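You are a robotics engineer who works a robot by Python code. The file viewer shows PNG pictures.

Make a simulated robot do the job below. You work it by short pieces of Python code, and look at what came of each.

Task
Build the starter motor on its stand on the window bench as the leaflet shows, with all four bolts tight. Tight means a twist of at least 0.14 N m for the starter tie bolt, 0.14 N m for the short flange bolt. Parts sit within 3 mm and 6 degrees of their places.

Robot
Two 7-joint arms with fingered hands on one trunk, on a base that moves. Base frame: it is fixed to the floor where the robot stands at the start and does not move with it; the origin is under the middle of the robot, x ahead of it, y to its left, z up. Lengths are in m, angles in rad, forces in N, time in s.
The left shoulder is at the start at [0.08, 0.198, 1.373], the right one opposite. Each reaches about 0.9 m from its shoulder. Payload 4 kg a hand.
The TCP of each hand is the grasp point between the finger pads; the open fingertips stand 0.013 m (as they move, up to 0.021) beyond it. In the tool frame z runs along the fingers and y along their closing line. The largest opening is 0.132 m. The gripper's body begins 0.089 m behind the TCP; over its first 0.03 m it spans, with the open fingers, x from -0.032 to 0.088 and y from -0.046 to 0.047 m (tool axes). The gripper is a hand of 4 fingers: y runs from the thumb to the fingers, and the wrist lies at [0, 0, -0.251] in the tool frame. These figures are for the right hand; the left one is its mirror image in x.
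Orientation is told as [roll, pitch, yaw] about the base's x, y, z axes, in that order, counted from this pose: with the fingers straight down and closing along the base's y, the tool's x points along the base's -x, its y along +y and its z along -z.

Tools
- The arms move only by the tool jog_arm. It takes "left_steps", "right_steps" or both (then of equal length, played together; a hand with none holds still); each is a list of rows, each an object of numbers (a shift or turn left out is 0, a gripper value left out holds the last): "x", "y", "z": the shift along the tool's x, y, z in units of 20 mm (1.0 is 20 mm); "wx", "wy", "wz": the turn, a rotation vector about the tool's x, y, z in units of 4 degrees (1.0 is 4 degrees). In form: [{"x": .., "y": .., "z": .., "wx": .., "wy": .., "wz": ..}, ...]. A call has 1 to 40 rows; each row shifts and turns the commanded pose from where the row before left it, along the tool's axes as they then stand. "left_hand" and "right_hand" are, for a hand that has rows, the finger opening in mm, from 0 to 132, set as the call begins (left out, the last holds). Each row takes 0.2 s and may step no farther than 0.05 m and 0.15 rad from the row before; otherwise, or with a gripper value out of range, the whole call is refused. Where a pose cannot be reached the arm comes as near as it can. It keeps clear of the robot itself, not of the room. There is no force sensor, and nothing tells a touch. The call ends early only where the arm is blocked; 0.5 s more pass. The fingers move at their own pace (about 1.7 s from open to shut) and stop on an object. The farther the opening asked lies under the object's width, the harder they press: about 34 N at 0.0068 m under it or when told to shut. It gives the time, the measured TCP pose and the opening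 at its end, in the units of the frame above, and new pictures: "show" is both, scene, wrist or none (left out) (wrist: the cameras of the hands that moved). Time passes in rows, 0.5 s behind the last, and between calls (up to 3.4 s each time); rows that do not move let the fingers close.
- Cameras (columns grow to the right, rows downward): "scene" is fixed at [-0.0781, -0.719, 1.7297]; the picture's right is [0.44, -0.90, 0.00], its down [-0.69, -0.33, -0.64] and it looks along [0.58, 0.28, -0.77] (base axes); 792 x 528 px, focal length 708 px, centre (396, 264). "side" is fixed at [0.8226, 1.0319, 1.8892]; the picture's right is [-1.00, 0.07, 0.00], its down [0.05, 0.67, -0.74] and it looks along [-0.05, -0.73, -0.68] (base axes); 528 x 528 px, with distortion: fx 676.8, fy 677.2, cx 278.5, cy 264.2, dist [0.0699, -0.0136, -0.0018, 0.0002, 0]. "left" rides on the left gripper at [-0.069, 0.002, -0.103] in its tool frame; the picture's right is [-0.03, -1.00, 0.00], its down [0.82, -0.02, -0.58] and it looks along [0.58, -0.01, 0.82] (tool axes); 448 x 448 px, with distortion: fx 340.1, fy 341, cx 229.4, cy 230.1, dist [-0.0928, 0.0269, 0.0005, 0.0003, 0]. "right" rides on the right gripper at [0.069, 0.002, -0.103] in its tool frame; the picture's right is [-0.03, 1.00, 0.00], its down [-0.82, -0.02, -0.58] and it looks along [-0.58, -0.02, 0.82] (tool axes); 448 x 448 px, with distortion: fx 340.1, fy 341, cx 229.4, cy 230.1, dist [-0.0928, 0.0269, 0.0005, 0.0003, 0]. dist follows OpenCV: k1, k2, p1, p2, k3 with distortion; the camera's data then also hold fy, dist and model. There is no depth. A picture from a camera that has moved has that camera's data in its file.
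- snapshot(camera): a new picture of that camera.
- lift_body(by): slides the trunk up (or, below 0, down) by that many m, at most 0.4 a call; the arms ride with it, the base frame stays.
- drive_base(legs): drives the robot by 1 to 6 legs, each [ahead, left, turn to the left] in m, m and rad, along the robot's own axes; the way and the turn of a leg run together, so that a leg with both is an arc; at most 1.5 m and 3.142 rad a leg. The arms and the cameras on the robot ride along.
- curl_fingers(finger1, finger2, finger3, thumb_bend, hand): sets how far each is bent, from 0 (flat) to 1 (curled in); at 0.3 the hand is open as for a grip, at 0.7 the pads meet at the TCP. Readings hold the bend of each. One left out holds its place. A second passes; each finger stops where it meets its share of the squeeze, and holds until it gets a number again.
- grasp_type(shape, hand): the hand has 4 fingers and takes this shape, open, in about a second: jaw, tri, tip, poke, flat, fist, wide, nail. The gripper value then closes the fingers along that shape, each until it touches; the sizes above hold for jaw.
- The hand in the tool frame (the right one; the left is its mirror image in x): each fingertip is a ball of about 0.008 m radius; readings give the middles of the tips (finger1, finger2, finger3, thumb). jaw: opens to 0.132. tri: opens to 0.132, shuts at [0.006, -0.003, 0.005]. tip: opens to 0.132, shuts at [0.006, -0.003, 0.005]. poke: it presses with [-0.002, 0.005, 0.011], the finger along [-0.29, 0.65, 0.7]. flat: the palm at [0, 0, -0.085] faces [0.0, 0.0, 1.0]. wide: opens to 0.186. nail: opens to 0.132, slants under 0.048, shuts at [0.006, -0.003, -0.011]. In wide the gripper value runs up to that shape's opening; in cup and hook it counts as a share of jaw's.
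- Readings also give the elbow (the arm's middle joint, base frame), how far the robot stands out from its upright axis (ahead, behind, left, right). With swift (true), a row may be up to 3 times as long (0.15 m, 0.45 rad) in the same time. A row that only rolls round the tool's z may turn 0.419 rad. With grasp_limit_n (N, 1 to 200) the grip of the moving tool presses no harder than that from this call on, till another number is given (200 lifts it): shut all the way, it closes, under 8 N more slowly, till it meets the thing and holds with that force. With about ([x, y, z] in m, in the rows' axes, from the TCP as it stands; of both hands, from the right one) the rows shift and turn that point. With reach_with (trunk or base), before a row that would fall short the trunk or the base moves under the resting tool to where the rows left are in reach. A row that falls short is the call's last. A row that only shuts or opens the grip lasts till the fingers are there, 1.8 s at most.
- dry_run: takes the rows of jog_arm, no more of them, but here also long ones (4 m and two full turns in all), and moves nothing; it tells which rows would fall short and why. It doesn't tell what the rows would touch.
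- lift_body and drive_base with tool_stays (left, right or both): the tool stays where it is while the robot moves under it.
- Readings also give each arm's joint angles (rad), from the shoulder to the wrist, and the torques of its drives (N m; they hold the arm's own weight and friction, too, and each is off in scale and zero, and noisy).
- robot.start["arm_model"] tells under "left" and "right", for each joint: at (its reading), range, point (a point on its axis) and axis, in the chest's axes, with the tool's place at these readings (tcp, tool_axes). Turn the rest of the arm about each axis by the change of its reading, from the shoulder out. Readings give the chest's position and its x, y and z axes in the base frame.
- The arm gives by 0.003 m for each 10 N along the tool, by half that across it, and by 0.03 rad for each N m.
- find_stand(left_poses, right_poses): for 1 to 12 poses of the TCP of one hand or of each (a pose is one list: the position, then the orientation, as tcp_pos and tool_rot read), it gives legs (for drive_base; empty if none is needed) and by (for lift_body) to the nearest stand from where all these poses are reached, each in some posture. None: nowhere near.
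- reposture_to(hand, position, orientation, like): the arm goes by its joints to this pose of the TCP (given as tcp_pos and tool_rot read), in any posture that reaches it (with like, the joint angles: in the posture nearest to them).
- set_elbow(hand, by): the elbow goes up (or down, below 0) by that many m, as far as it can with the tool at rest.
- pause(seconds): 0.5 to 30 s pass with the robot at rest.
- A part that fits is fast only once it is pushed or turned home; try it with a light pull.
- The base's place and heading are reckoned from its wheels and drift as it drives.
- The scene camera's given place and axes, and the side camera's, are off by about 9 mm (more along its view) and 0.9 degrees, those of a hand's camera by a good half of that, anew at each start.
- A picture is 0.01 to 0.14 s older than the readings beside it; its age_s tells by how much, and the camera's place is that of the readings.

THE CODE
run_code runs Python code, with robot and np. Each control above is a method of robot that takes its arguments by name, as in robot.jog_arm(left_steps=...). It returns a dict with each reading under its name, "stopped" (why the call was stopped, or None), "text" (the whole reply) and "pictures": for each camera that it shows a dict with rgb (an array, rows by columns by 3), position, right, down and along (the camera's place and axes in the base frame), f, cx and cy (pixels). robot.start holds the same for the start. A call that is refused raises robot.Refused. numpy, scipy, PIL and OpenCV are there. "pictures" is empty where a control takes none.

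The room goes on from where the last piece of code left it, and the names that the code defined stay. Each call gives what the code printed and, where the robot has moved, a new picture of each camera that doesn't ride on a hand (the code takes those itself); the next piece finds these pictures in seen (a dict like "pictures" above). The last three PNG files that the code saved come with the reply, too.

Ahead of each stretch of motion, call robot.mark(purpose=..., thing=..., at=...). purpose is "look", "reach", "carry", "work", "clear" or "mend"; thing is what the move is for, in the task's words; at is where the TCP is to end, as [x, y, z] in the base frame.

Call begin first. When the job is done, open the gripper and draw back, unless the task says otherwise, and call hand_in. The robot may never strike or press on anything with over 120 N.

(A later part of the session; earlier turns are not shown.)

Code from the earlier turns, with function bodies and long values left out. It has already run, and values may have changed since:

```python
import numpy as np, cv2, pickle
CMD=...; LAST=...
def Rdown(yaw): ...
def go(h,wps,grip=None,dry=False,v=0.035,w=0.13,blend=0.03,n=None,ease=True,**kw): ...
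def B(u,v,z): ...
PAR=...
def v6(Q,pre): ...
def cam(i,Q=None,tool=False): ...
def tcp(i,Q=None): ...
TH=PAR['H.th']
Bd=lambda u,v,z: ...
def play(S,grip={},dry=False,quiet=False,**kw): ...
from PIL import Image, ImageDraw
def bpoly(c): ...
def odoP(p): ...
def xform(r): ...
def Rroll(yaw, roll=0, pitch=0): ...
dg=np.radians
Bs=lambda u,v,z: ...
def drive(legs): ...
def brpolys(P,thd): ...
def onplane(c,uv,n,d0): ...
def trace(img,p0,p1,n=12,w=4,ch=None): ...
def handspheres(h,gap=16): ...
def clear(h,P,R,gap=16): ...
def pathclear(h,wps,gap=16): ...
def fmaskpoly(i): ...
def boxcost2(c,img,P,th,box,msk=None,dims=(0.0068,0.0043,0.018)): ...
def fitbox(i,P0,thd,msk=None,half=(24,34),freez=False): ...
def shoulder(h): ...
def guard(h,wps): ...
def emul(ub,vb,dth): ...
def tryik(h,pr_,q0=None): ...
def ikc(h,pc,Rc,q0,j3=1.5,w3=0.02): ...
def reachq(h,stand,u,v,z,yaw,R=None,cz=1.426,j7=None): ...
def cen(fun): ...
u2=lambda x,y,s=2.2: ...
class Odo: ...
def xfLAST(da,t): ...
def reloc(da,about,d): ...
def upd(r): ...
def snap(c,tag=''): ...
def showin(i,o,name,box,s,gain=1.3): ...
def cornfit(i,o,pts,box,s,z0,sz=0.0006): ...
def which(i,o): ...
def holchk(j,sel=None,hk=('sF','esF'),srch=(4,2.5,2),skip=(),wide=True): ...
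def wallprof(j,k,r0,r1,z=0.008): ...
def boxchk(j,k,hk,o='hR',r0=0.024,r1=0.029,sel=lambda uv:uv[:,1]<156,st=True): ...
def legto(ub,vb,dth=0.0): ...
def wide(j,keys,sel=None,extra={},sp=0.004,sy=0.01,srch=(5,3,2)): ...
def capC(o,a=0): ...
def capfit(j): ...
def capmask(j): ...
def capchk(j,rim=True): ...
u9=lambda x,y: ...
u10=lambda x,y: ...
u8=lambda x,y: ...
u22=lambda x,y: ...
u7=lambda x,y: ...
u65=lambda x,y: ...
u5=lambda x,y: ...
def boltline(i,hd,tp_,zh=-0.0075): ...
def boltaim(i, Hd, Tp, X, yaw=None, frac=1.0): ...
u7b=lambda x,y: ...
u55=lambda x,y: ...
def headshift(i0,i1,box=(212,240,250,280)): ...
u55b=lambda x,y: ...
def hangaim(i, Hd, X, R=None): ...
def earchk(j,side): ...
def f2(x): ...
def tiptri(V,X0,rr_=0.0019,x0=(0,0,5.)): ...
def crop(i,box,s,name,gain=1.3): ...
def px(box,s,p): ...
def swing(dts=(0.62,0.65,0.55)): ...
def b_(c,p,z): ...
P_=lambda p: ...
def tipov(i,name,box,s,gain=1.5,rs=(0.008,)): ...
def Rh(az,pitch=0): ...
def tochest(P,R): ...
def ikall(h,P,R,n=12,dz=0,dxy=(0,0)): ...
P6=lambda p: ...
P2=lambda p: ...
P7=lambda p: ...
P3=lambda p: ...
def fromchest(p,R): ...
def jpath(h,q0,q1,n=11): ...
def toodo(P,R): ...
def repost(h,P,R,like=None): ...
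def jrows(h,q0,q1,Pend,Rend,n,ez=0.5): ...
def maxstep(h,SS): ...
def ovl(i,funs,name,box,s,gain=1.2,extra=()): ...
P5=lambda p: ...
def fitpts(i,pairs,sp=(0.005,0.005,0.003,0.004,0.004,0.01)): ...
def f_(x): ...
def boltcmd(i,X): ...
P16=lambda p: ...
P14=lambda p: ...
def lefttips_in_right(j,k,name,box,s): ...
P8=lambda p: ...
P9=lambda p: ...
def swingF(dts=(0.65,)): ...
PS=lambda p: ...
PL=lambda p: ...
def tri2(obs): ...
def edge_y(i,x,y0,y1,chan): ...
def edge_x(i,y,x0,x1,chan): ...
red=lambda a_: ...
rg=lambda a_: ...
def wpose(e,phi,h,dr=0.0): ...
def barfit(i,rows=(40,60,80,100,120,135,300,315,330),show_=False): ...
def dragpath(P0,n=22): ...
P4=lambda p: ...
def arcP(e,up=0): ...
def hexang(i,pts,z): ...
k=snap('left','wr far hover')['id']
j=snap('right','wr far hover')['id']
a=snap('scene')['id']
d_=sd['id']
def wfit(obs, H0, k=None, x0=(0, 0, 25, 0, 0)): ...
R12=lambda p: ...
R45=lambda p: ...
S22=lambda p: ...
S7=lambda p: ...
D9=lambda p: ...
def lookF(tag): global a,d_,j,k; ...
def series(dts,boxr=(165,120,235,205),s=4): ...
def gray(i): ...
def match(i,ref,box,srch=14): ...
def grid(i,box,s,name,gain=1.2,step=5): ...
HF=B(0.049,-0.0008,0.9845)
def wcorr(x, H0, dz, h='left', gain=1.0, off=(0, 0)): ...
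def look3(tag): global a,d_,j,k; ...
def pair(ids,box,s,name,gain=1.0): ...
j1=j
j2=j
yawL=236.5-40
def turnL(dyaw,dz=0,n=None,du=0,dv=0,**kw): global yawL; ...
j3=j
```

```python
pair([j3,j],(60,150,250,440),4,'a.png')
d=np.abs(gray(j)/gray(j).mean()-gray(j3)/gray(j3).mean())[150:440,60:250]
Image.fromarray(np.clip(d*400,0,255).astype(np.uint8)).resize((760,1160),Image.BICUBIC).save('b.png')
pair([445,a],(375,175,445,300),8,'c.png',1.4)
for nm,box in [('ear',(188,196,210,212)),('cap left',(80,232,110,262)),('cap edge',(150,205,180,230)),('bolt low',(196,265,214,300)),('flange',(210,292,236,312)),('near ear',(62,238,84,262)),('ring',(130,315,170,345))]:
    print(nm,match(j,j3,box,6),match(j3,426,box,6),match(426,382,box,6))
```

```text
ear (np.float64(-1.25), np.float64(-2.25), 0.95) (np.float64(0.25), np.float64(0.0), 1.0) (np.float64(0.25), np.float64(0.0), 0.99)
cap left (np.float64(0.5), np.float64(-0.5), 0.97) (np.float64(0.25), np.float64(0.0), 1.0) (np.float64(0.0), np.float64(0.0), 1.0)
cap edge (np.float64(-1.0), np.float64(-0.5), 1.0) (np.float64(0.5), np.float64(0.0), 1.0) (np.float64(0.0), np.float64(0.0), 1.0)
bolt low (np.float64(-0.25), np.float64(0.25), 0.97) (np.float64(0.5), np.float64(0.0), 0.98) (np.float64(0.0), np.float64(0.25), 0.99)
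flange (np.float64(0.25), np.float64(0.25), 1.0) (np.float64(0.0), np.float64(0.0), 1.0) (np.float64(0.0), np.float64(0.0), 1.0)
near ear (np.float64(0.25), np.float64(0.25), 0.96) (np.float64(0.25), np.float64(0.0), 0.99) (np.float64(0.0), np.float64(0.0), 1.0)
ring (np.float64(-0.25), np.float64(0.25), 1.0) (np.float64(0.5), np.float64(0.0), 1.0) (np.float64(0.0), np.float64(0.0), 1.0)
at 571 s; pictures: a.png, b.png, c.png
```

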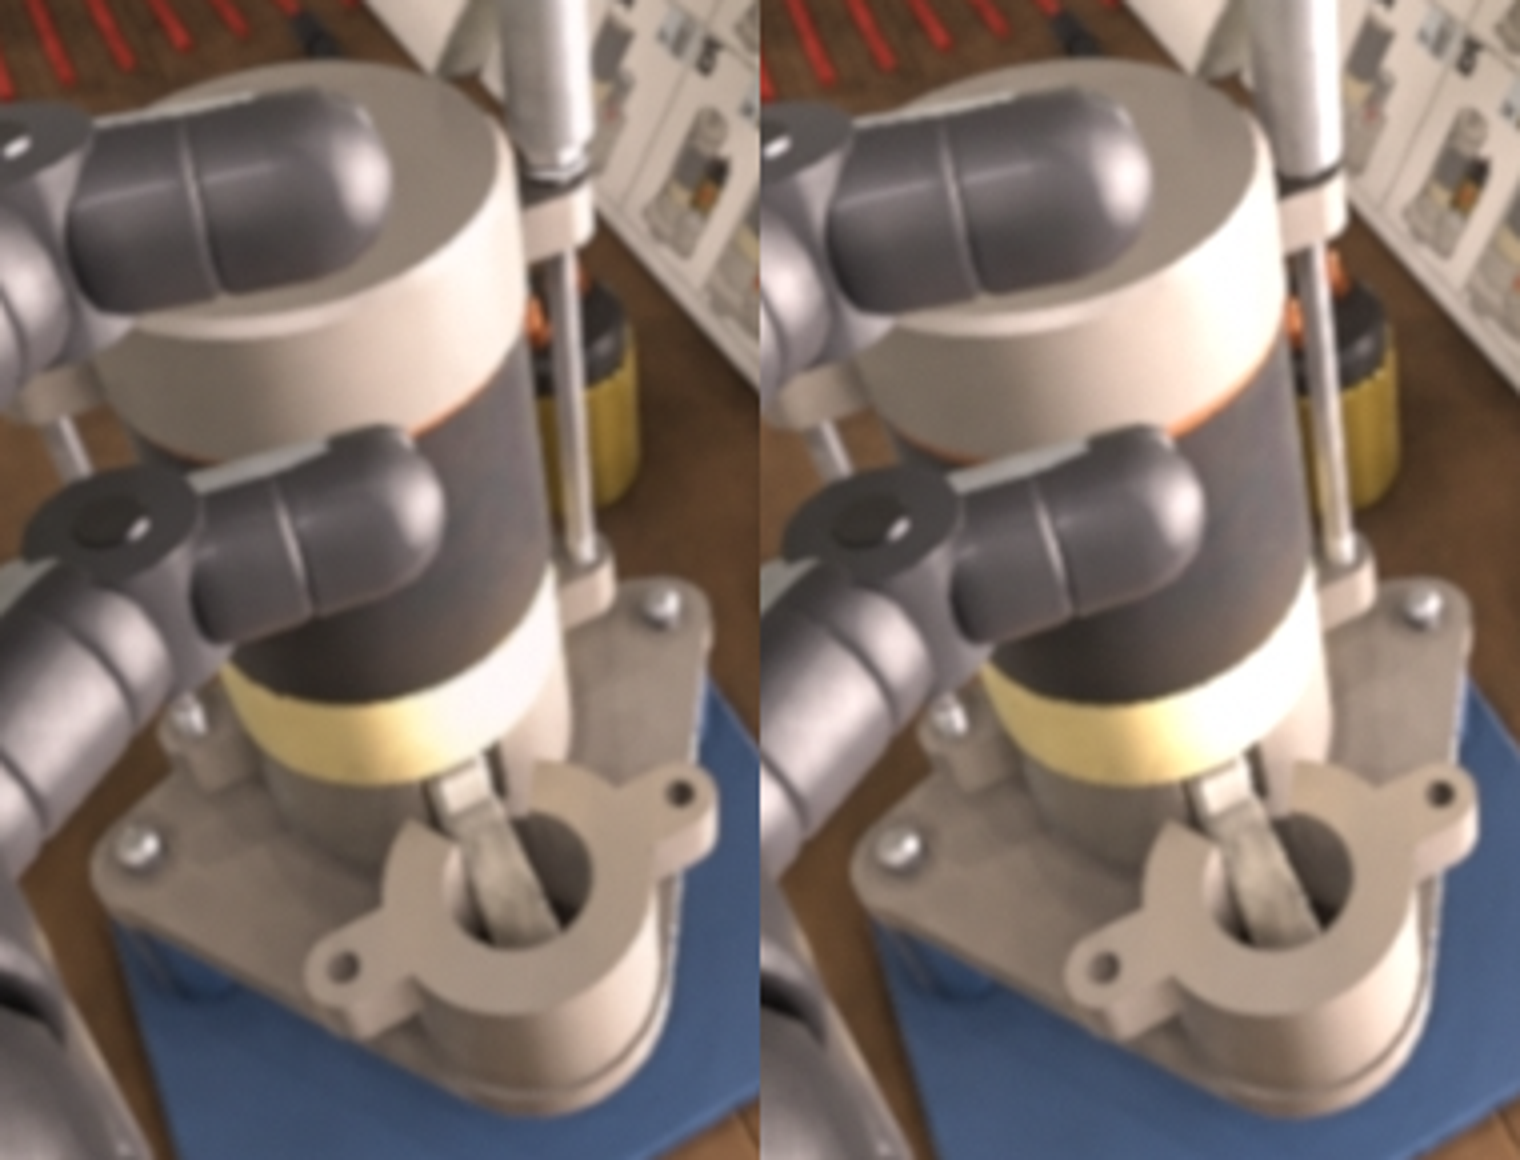

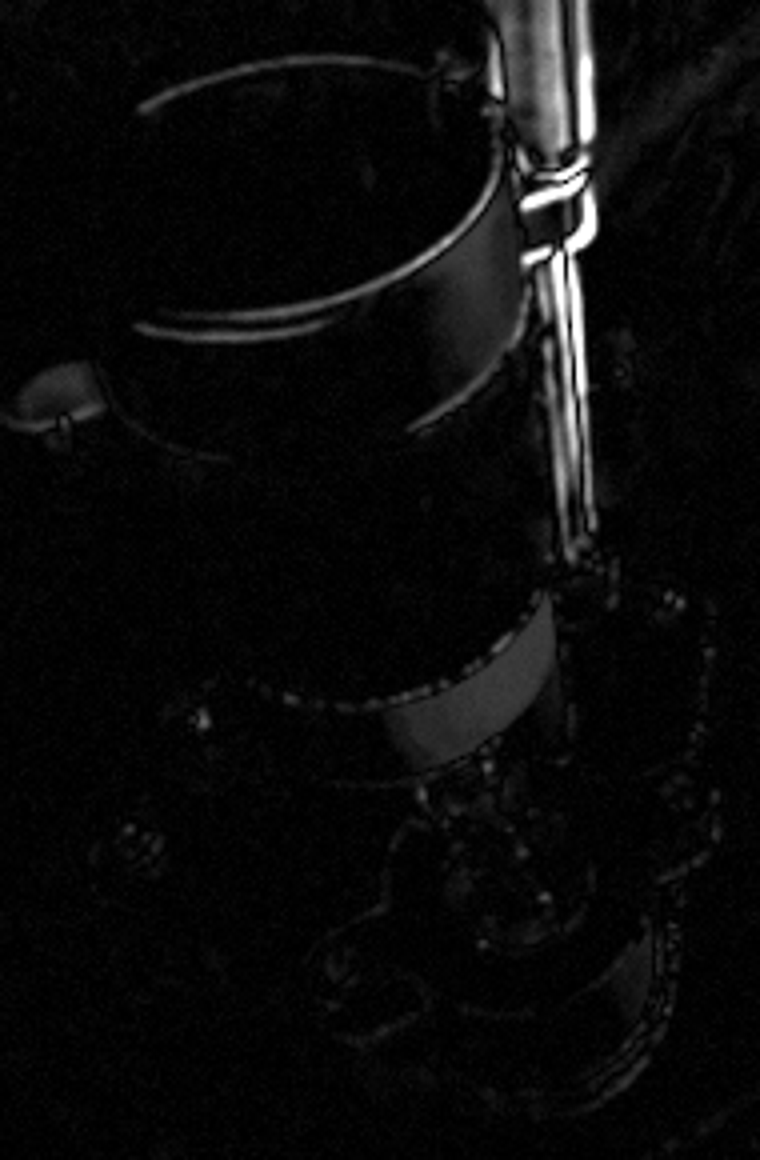

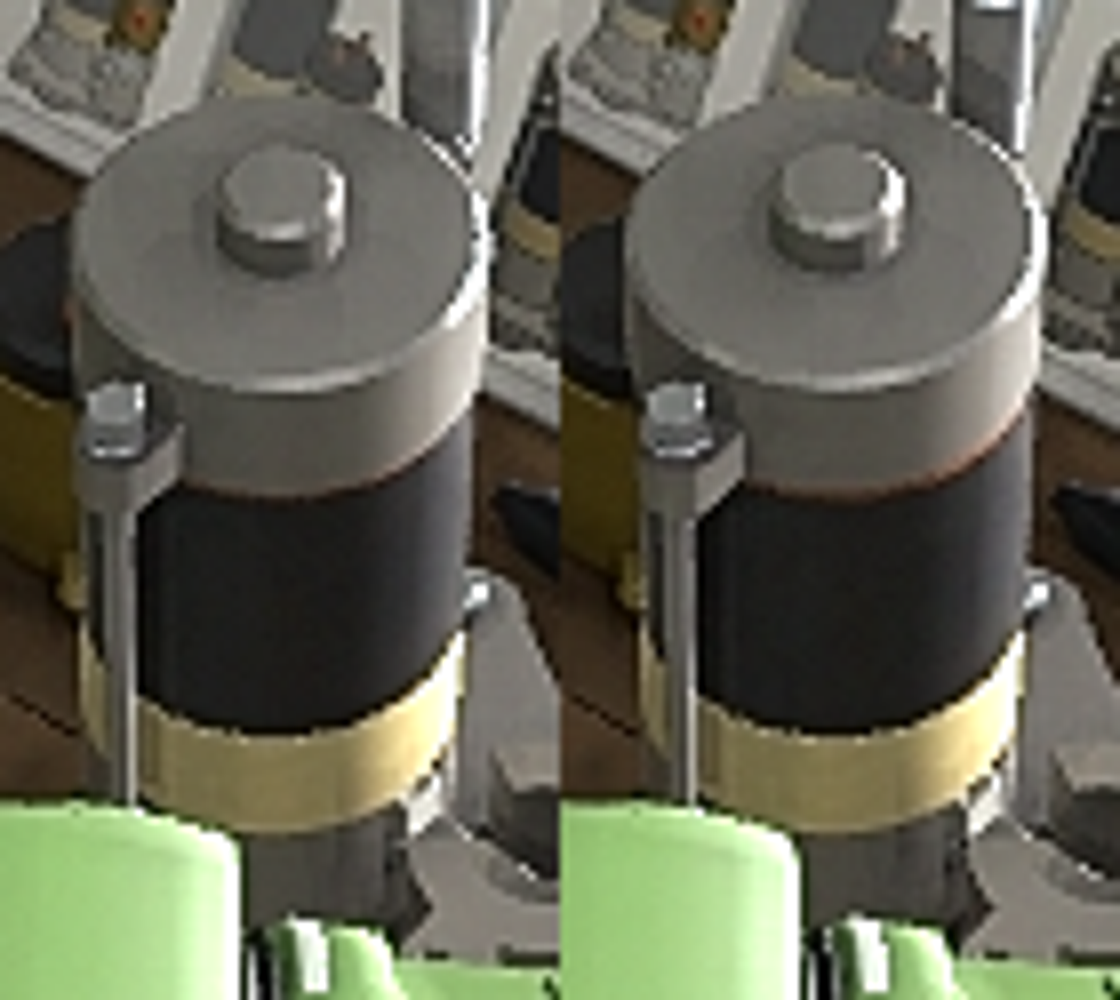

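```python
crop(j,(150,0,215,200),5,'a.png',1.0); crop(a,(410,90,445,200),10,'b.png',1.4); crop(d_,(285,30,330,145),9,'c.png',1.4)
```

```text
at 571 s; pictures: a.png, b.png, c.png
```

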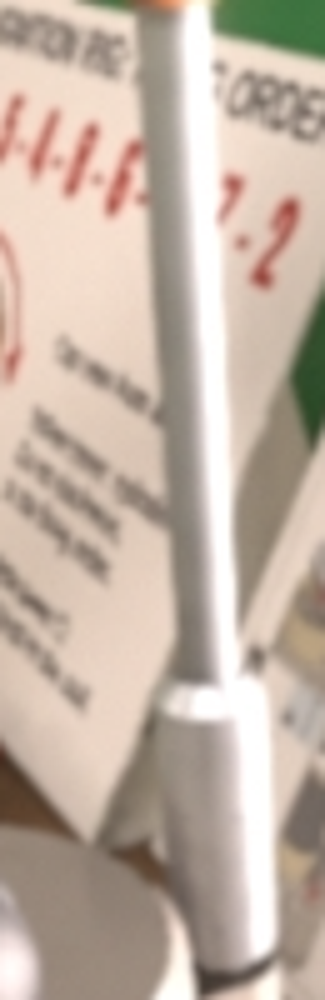

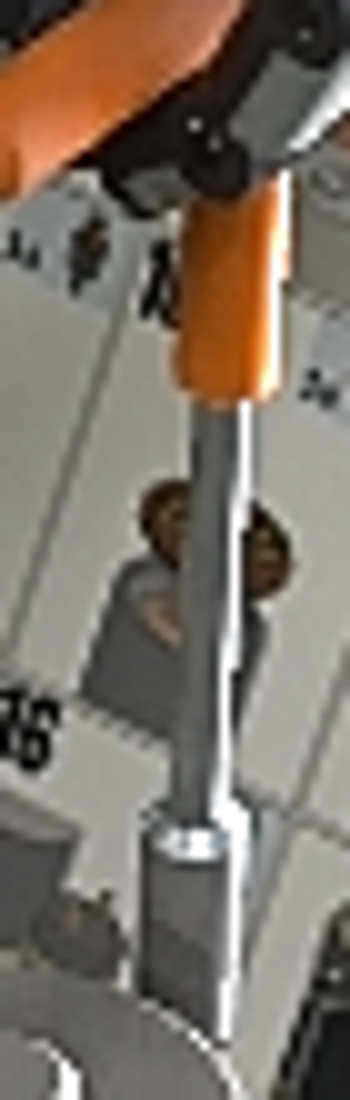

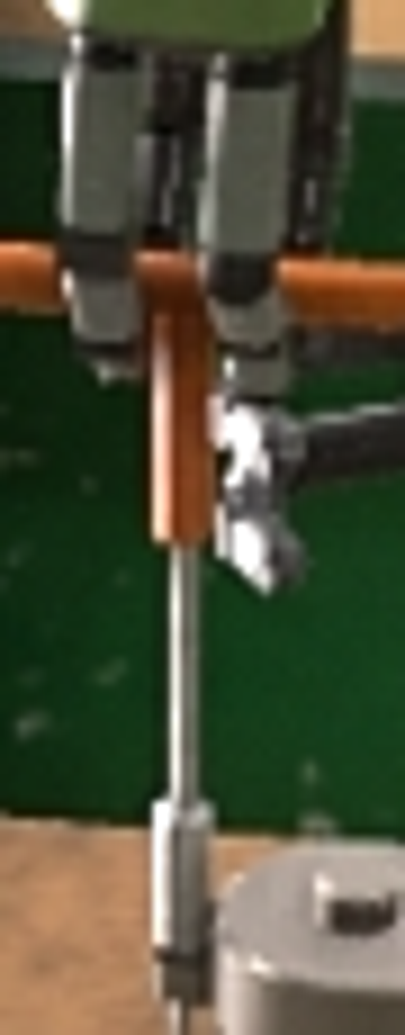

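```python
obs=[(cam(j),(197.1,181.4),[(0.0,(194.9,188.6),True),(0.035,(192.8,146),False),(0.125,(185.2,6),False)],1.0),
(cam(a),(430.2,189.9),[(0.003,(428.85,188),False),(0.025,(429.25,180),False),(0.13,(433.05,125),False)],0.7),
(cam(d_),(304.9,133.6),[(0.003,(305.05,133),False),(0.035,(305.3,122),False),(0.13,(305.2,85.5),False)],0.7)]
x=wfit(obs,HF)
print('bar centre',np.array([49,-0.8])+x[:2]+190*np.tan(dg(x[3:5])))
```

```text
socket rel head [-1.21  2.27 -7.19] lean(u,v) deg [ 1.73 -0.56] sd [0.4  0.81 0.65 0.29 0.57] res [ 0.16 -0.01  0.18 -0.03  0.07 -0.04 -0.02 -0.11  0.07  0.03]
bar centre [53.5179 -0.3847]
at 571 s; pictures: none, as the robot has not moved
```

```python
robot.mark(purpose='work',thing='turn the far tie bolt in',at=list(B(0.0473,0.0017,1.153)))
def turnL(dyaw,dz=0,du=0,dv=0,step=15,lead=2,**kw):
    global yawL
    P0=CMD['left'][0].copy(); y=yawL; y1=yawL+dyaw; sg=np.sign(dyaw); S=[]; P1=P0+Bd(du,dv,dz)
    if dz or du or dv:
        for i in range(lead):
            y+=sg*min(7.5,abs(y1-y)); S.append((P0+(P1-P0)*(i+1)/lead,Rdown(TH+dg(y))))
    n=int(np.ceil(abs(y1-y)/step-1e-6)); S+=[(P1,Rdown(TH+dg(y+(y1-y)*(i+1)/n))) for i in range(n)]
    yawL=y1
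    return play({'left':S},**kw)
j4=j
r=turnL(-120,dz=-1,du=-1.7,dv=1.7)
look3('w10'); print(match(j,j4,(182,133,204,153),20))
pair([j4,j],(170,120,225,215),10,'a.png'); pair([447,k],(0,0,448,448),2,'c.png')
print(LAST['left_joint torques'],LAST['left_joint angles'])
```

```text
left pos [ 0.6472 -0.4206  1.1561] rpy [-0.001 -0.001  0.695] | meas-cmd mm [-0.3 -0.9  3.1] mrad [-0.1 -1.4 -0.8] w 0.0007 t 573.4
451 452 453 454 [0.0475 0.0007 1.1558] [0.0473 0.0017 1.153 ]
(np.float64(-2.0), np.float64(-0.5), 0.98)
[-0.42, 15.54, 13.87, 5.84, 0.11, -0.13, 0.01] [-0.763, 0.534, 1.155, 0.225, 2.189, 2.459, -0.864]
at 573 s; pictures: scene, side, b.png, a.png, c.png
```

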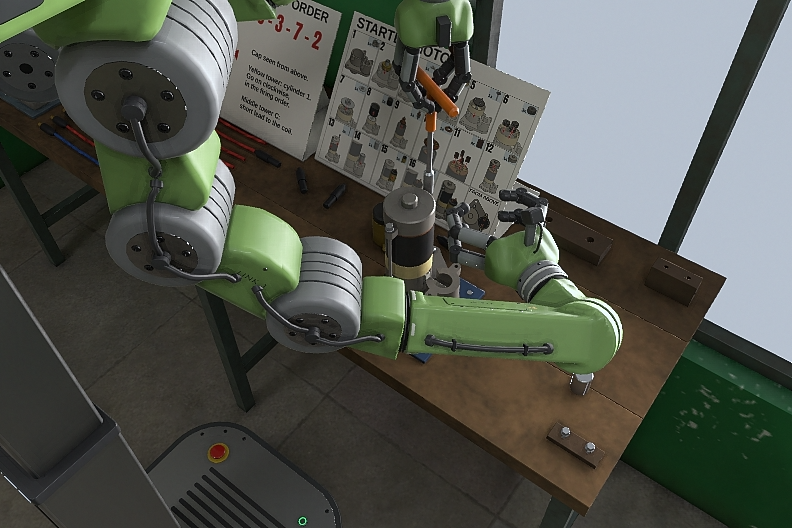

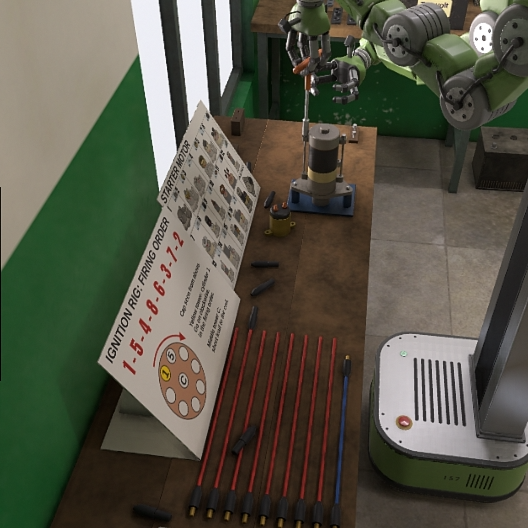

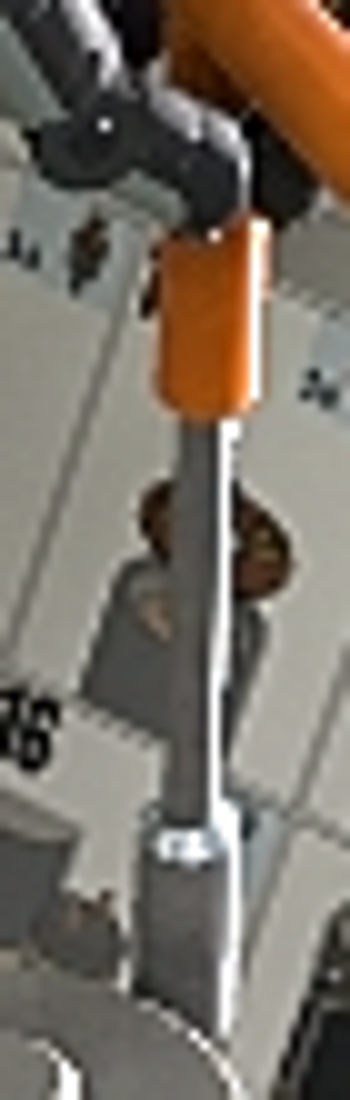

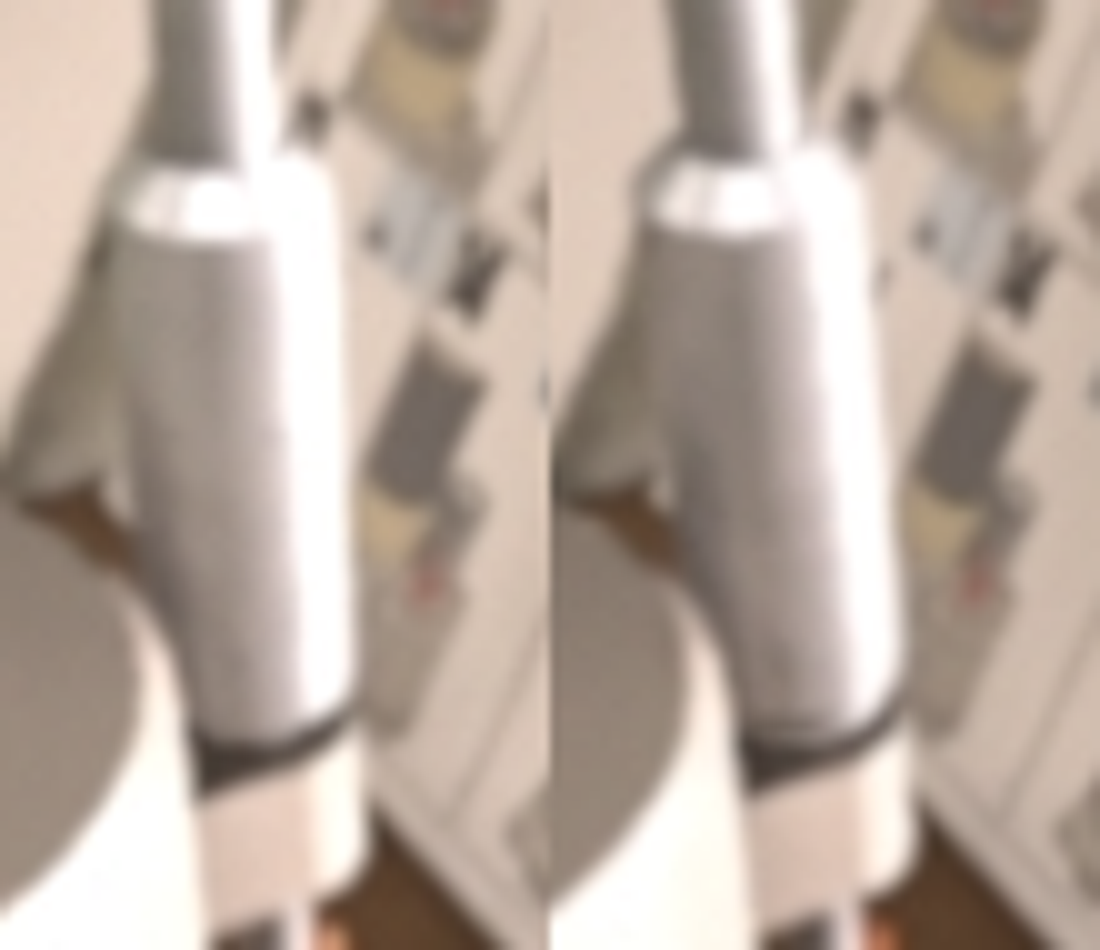

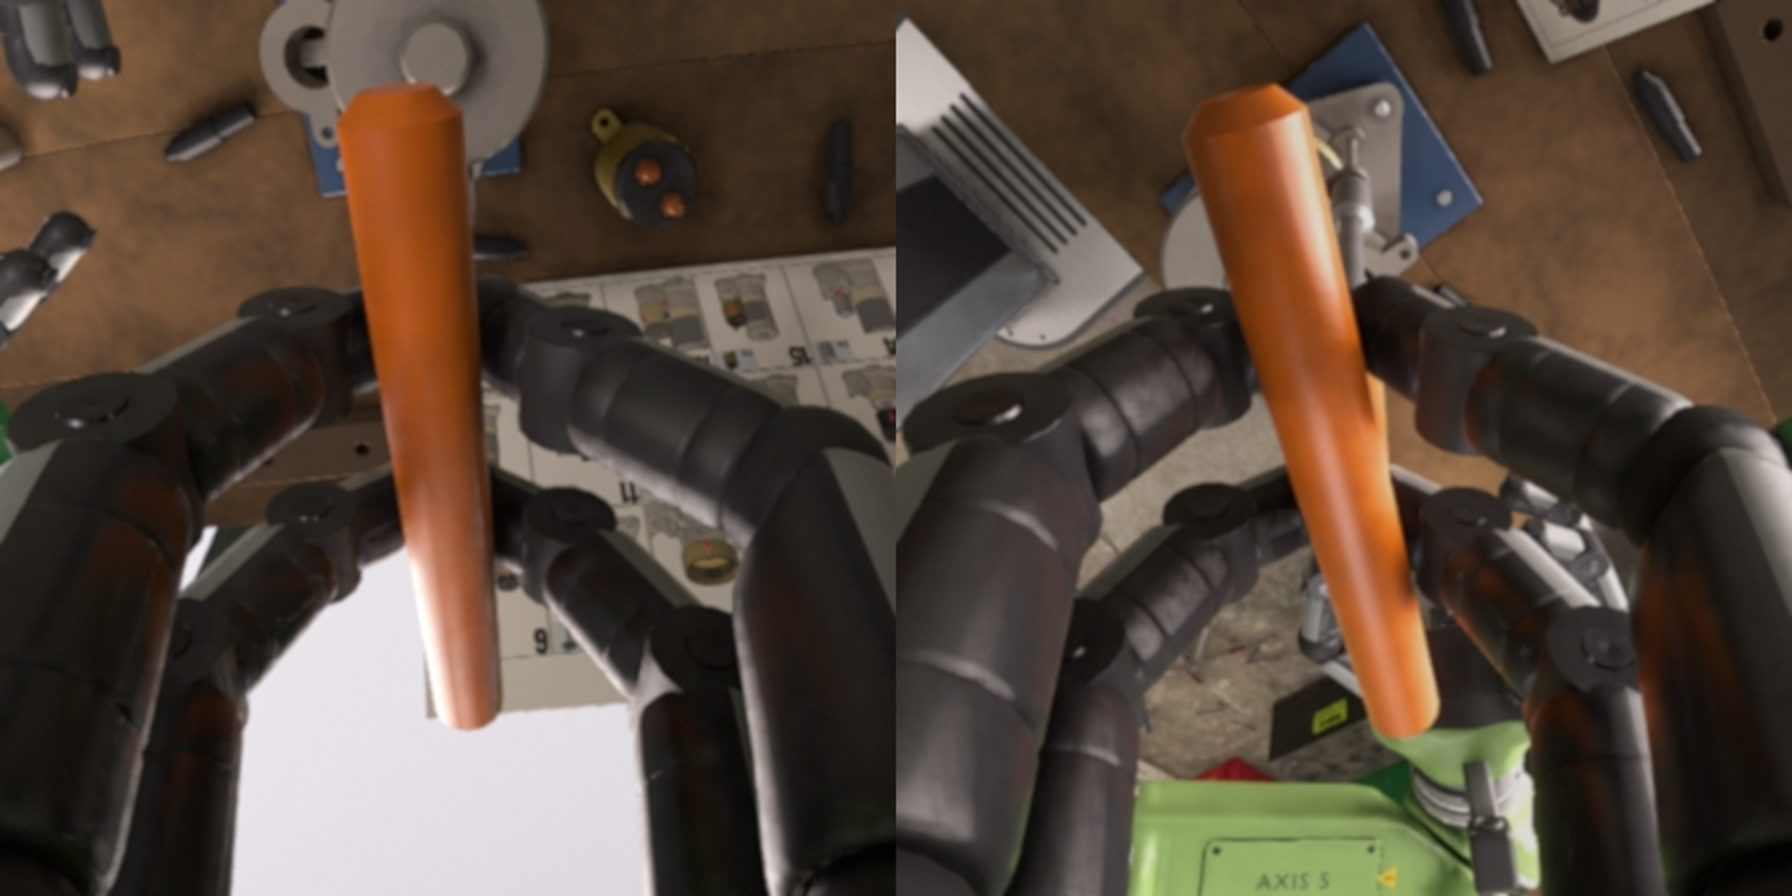

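```python
print(LAST["left joints allow a turn about the tool's z of"],LAST['trunk travel left (down, up)'])
j5=j;k5=k
r=turnL(-118,dz=-0.7)
look3('w11'); print(match(j,j4,(182,133,204,153),20))
pair([j5,j],(170,120,225,215),10,'a.png'); pair([k5,k],(0,0,448,448),2,'c.png')
print(LAST['left_joint torques'],LAST['left_joint angles'],LAST["left joints allow a turn about the tool's z of"])
```

```text
[2.094, -4.189] [-0.842, -0.003]
left pos [ 0.6469 -0.4205  1.152 ] rpy [ 0.003 -0.007 -1.37 ] | meas-cmd mm [-0.6 -0.8 -0.3] mrad [-6.2 -4.4 -6.3] w 0.0007 t 575.6
455 456 457 458 [0.0485 0.002  1.1524] [0.0473 0.0017 1.1523]
(np.float64(-3.25), np.float64(-2.75), 0.96)
[-0.22, 15.34, 14.28, 6.38, 0.12, -0.07, 0.0] [-0.763, 0.536, 1.19, 0.176, 2.217, 2.423, -2.901] [0.175, -6.283]
at 576 s; pictures: scene, side, b.png, a.png, c.png
```

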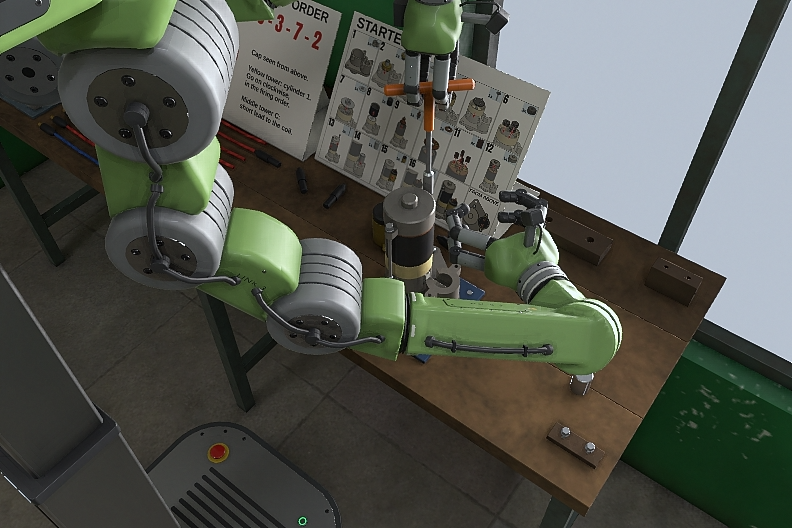

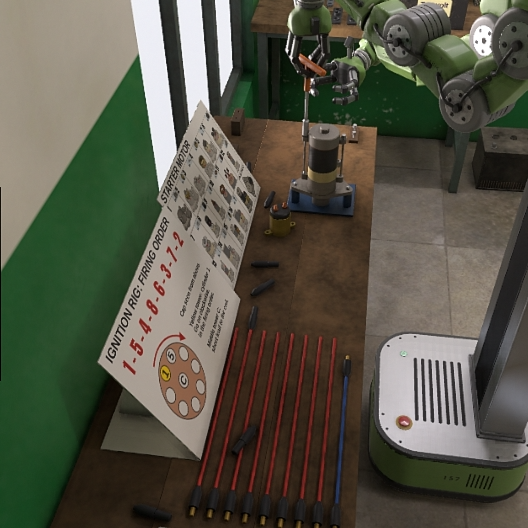

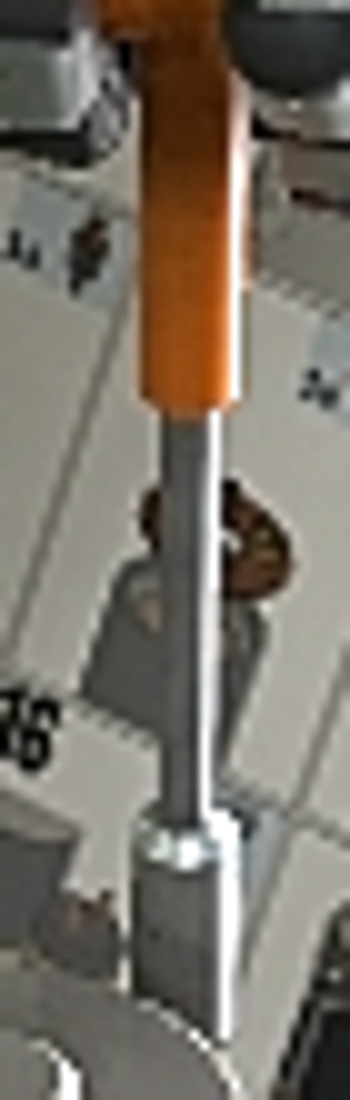

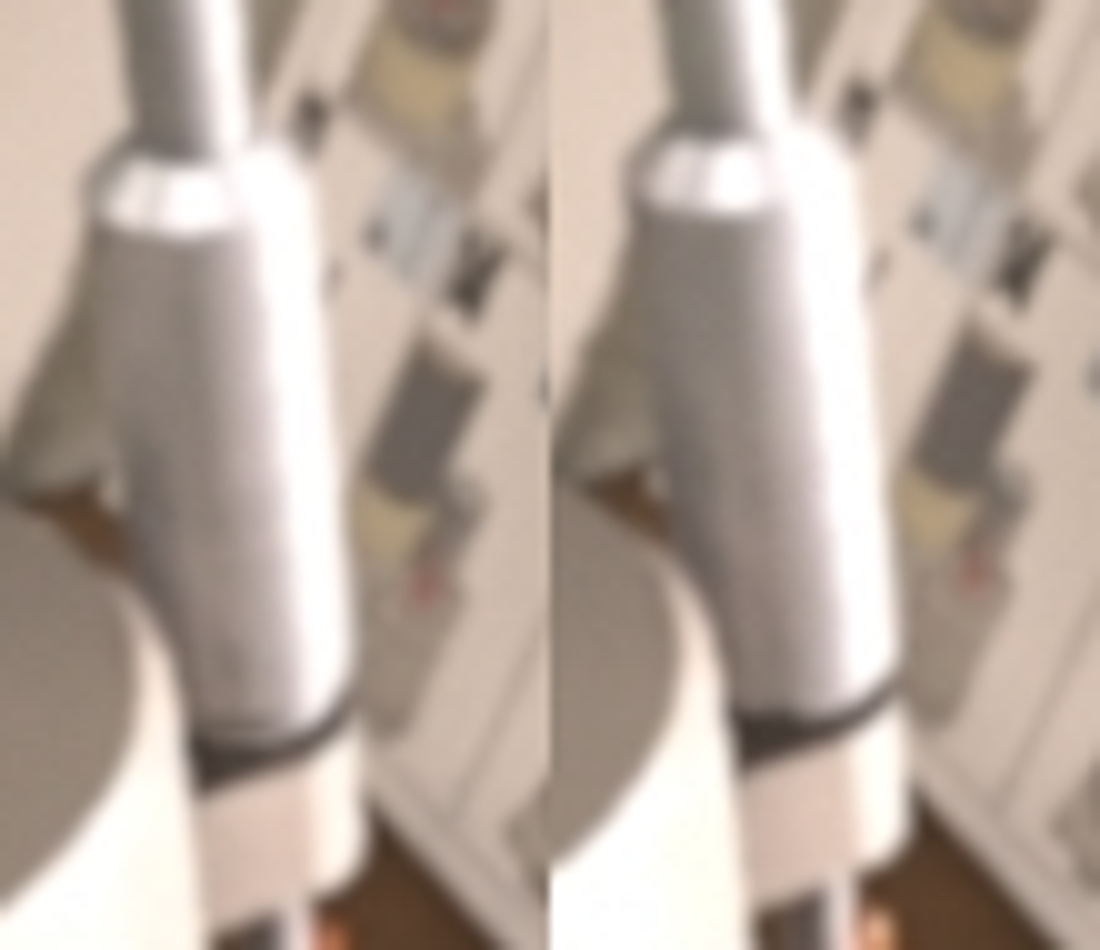

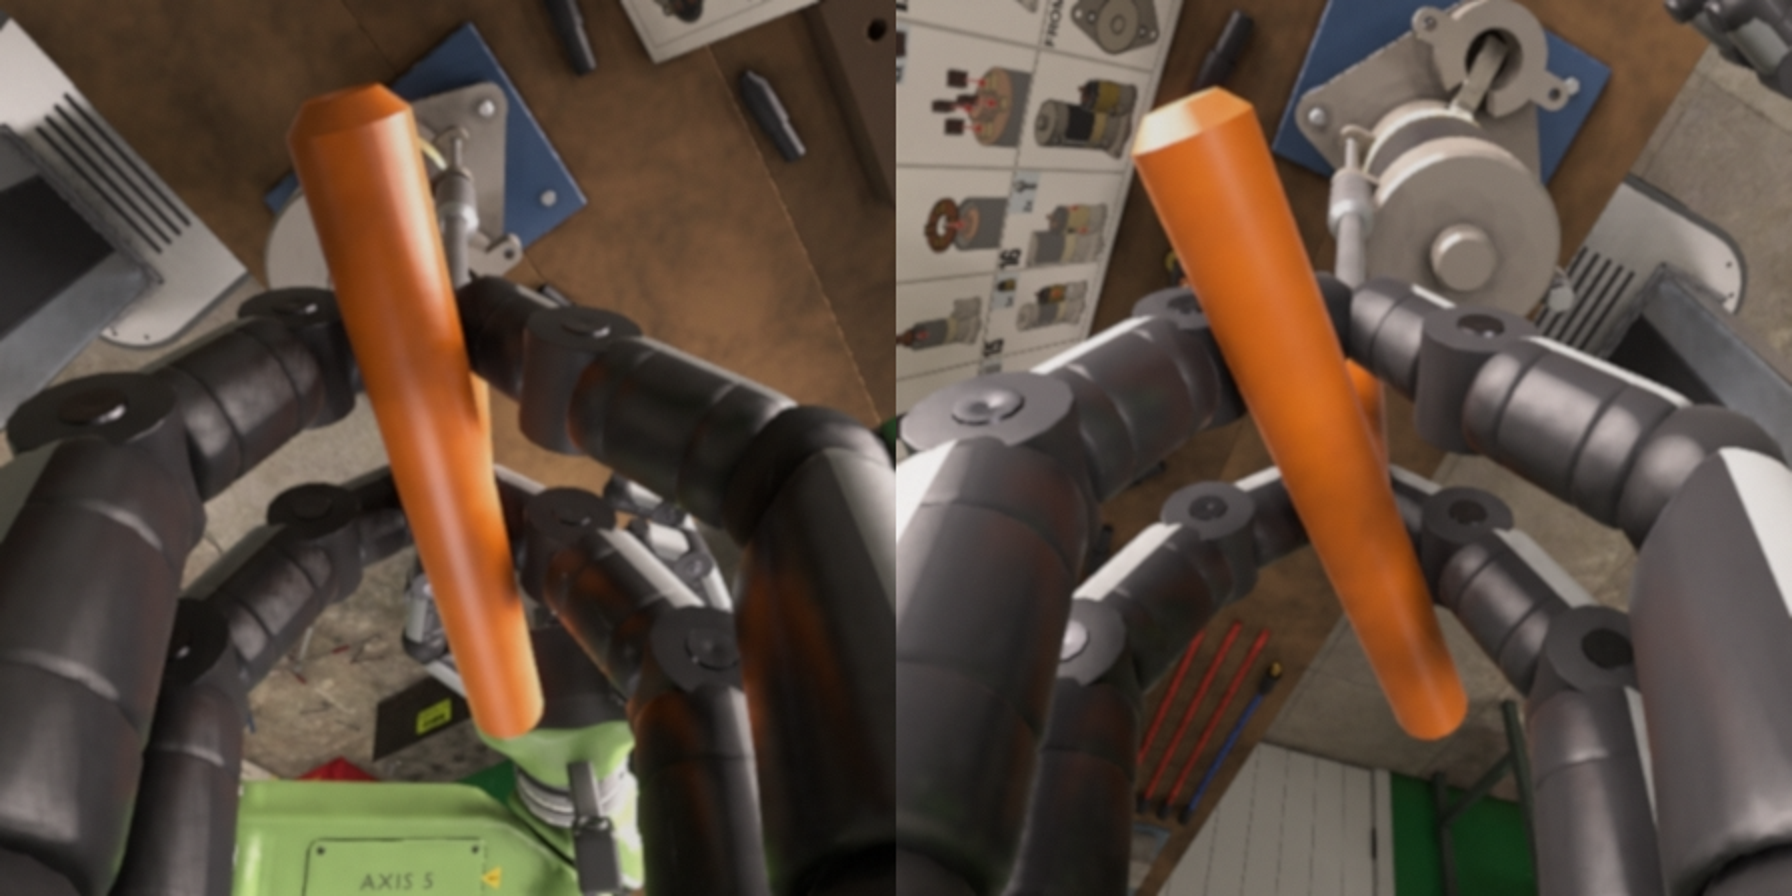

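```python
robot.mark(purpose='work',thing='regrip the wrench on the far tie bolt',at=list(B(0.0473,0.0017,1.173)))
P0=CMD['left'][0].copy()
S=[(P0,Rdown(TH+dg(-60))),(P0,Rdown(TH+dg(-53))),(P0+Bd(0,0,3),Rdown(TH+dg(-49))),(P0+Bd(0,0,10),Rdown(TH+dg(-48))),(P0+Bd(0,0,17),Rdown(TH+dg(-48))),(P0+Bd(0,0,20),Rdown(TH+dg(-48)))]
yawL=-48
j6=j;k6=k
r=play({'left':S},grip={'left':28})
look3('w12'); pair([k6,k],(0,0,448,448),2,'c.png')
print(LAST['left_fingertips'],LAST['trunk travel left (down, up)'])
```

```text
left pos [ 0.6467 -0.4193  1.1745] rpy [ 0.001 -0.003 -1.042] | meas-cmd mm [-0.9  0.4  2.2] mrad [-2.1 -2.4 -1.2] w 0.0294 t 577.9
Traceback (most recent call last):
  File "code396", line 7, in <module>
    look3('w12'); pair([k6,k],(0,0,448,448),2,'c.png')
    ~~~~~^^^^^^^
  File "code384", line 14, in look3
    print(k,j,a,d_,toB(tcp(k)[0]),toB(CMD['left'][0]))
                       ~~~^^^
TypeError: 'int' object is not callable
at 578 s; pictures: scene, side, a.png, b.png, c.png
```

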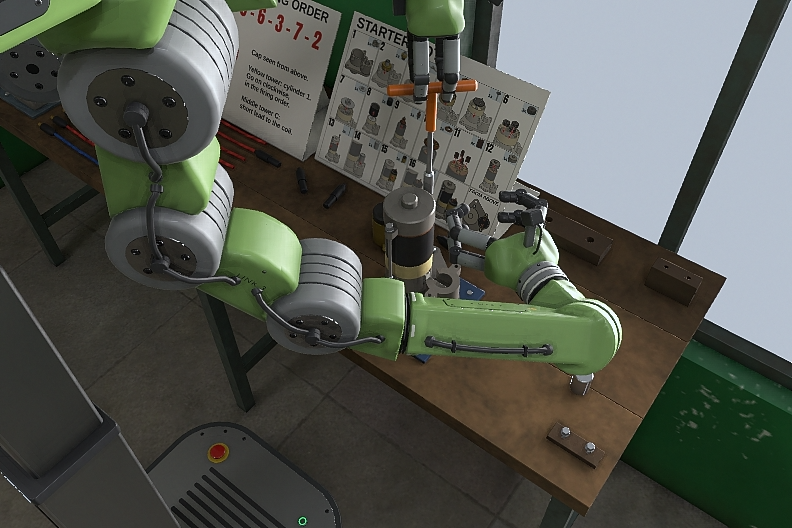

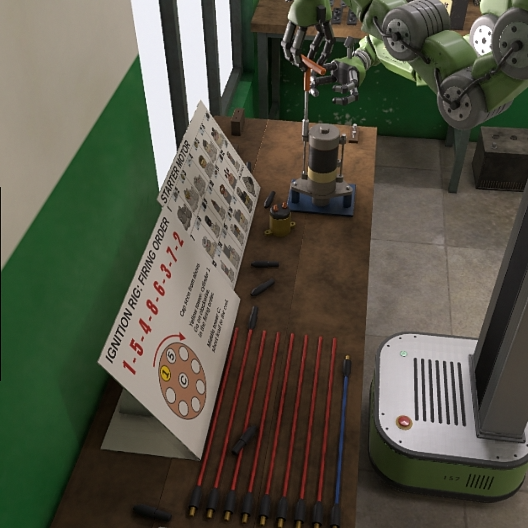

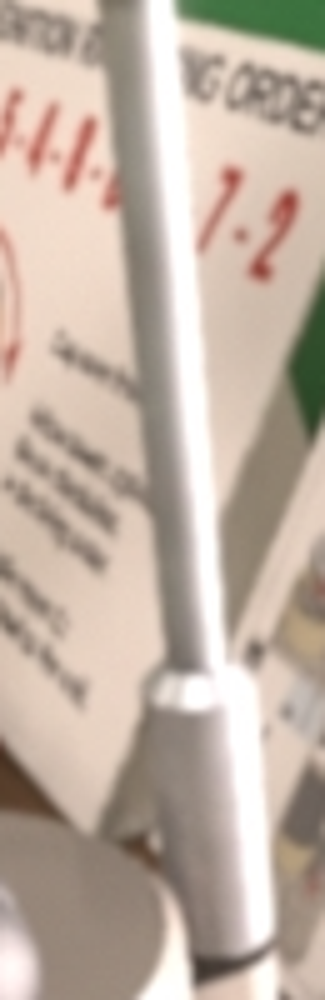

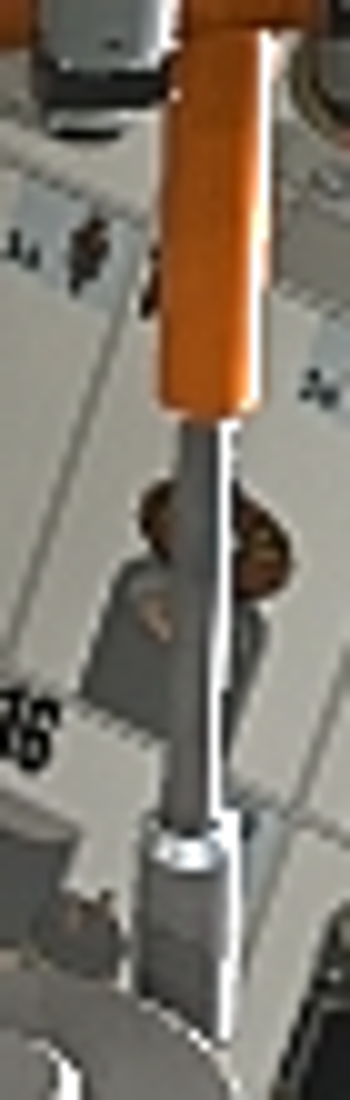

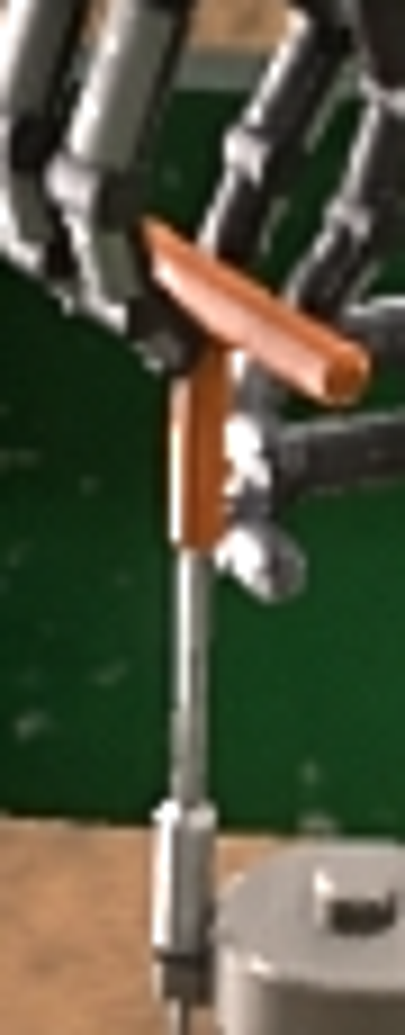

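```python
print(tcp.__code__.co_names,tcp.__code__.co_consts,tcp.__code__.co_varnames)
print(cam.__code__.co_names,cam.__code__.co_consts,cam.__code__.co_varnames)
import dis
dis.dis(tcp)
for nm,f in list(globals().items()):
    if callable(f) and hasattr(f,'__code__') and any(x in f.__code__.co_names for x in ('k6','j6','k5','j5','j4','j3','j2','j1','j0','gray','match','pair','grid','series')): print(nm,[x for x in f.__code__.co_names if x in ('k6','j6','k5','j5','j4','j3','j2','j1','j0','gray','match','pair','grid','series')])
```

```text
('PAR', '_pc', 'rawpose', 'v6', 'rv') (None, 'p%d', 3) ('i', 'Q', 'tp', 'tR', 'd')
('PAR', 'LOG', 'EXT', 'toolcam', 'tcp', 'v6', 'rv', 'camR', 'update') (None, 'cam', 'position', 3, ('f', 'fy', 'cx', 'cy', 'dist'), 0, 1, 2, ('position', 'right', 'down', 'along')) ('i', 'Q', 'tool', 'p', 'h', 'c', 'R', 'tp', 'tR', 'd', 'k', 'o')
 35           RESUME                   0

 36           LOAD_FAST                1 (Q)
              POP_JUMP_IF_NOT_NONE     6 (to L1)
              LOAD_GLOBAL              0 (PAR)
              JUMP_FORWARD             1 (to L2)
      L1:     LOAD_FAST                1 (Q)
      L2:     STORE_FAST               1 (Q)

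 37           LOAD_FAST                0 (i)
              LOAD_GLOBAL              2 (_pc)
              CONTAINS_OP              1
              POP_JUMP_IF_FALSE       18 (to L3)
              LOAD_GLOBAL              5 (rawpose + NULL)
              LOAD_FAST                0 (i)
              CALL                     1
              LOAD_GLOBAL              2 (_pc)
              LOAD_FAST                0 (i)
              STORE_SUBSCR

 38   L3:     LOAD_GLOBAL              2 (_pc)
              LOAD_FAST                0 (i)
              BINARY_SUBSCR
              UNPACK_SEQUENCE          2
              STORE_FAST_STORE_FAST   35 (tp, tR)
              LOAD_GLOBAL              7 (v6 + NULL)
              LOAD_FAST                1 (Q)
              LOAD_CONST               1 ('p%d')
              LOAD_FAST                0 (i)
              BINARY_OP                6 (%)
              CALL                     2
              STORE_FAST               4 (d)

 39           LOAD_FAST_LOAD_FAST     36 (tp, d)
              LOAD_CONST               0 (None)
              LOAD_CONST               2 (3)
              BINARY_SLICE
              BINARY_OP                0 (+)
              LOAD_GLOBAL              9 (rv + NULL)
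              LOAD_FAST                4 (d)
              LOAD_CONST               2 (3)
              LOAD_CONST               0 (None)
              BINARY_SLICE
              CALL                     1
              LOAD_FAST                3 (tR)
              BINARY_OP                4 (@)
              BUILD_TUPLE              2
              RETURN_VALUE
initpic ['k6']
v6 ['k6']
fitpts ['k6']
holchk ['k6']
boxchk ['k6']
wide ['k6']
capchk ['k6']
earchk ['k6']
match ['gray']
at 578 s; pictures: none, as the robot has not moved
```

```python
dis.dis(v6)
print([x for x in PAR.keys() if isinstance(x,str) and x.startswith('p')][:14]); print([x for x in PAR.keys() if not str(x).startswith('p')][:60])
import linecache
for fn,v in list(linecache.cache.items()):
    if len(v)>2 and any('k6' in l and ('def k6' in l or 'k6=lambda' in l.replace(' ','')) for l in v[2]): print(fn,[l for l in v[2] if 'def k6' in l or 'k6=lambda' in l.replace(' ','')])
```

```text
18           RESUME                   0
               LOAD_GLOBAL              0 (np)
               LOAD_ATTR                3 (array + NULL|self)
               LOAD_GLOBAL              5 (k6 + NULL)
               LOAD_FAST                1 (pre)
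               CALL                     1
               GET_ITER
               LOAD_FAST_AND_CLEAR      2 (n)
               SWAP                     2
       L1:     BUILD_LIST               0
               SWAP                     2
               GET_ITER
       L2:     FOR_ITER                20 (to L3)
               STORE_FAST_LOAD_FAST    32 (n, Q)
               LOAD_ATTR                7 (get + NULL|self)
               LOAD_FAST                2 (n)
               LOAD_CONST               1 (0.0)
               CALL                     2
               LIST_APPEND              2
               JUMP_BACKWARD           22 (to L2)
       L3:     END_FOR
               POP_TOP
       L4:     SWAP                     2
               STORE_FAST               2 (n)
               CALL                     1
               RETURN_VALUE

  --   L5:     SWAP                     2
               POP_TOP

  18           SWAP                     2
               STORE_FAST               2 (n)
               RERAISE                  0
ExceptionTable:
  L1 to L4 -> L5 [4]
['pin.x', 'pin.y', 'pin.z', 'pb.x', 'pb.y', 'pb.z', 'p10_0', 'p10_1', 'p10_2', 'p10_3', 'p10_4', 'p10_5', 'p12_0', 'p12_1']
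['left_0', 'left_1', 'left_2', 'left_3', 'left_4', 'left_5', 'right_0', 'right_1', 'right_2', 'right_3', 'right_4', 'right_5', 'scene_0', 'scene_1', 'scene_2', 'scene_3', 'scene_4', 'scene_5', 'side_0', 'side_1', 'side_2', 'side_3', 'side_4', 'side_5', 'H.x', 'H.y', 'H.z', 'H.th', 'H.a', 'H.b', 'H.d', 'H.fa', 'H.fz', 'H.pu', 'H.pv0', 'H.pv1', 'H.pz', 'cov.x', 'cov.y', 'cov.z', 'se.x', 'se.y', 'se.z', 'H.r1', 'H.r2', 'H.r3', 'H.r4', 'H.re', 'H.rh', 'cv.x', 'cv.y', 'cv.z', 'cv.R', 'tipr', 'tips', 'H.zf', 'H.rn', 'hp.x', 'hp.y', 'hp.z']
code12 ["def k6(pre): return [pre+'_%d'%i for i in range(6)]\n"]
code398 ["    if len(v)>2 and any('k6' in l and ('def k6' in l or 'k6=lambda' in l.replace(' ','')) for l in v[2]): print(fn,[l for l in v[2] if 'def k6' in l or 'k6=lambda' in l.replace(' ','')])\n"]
at 578 s; pictures: none, as the robot has not moved
```

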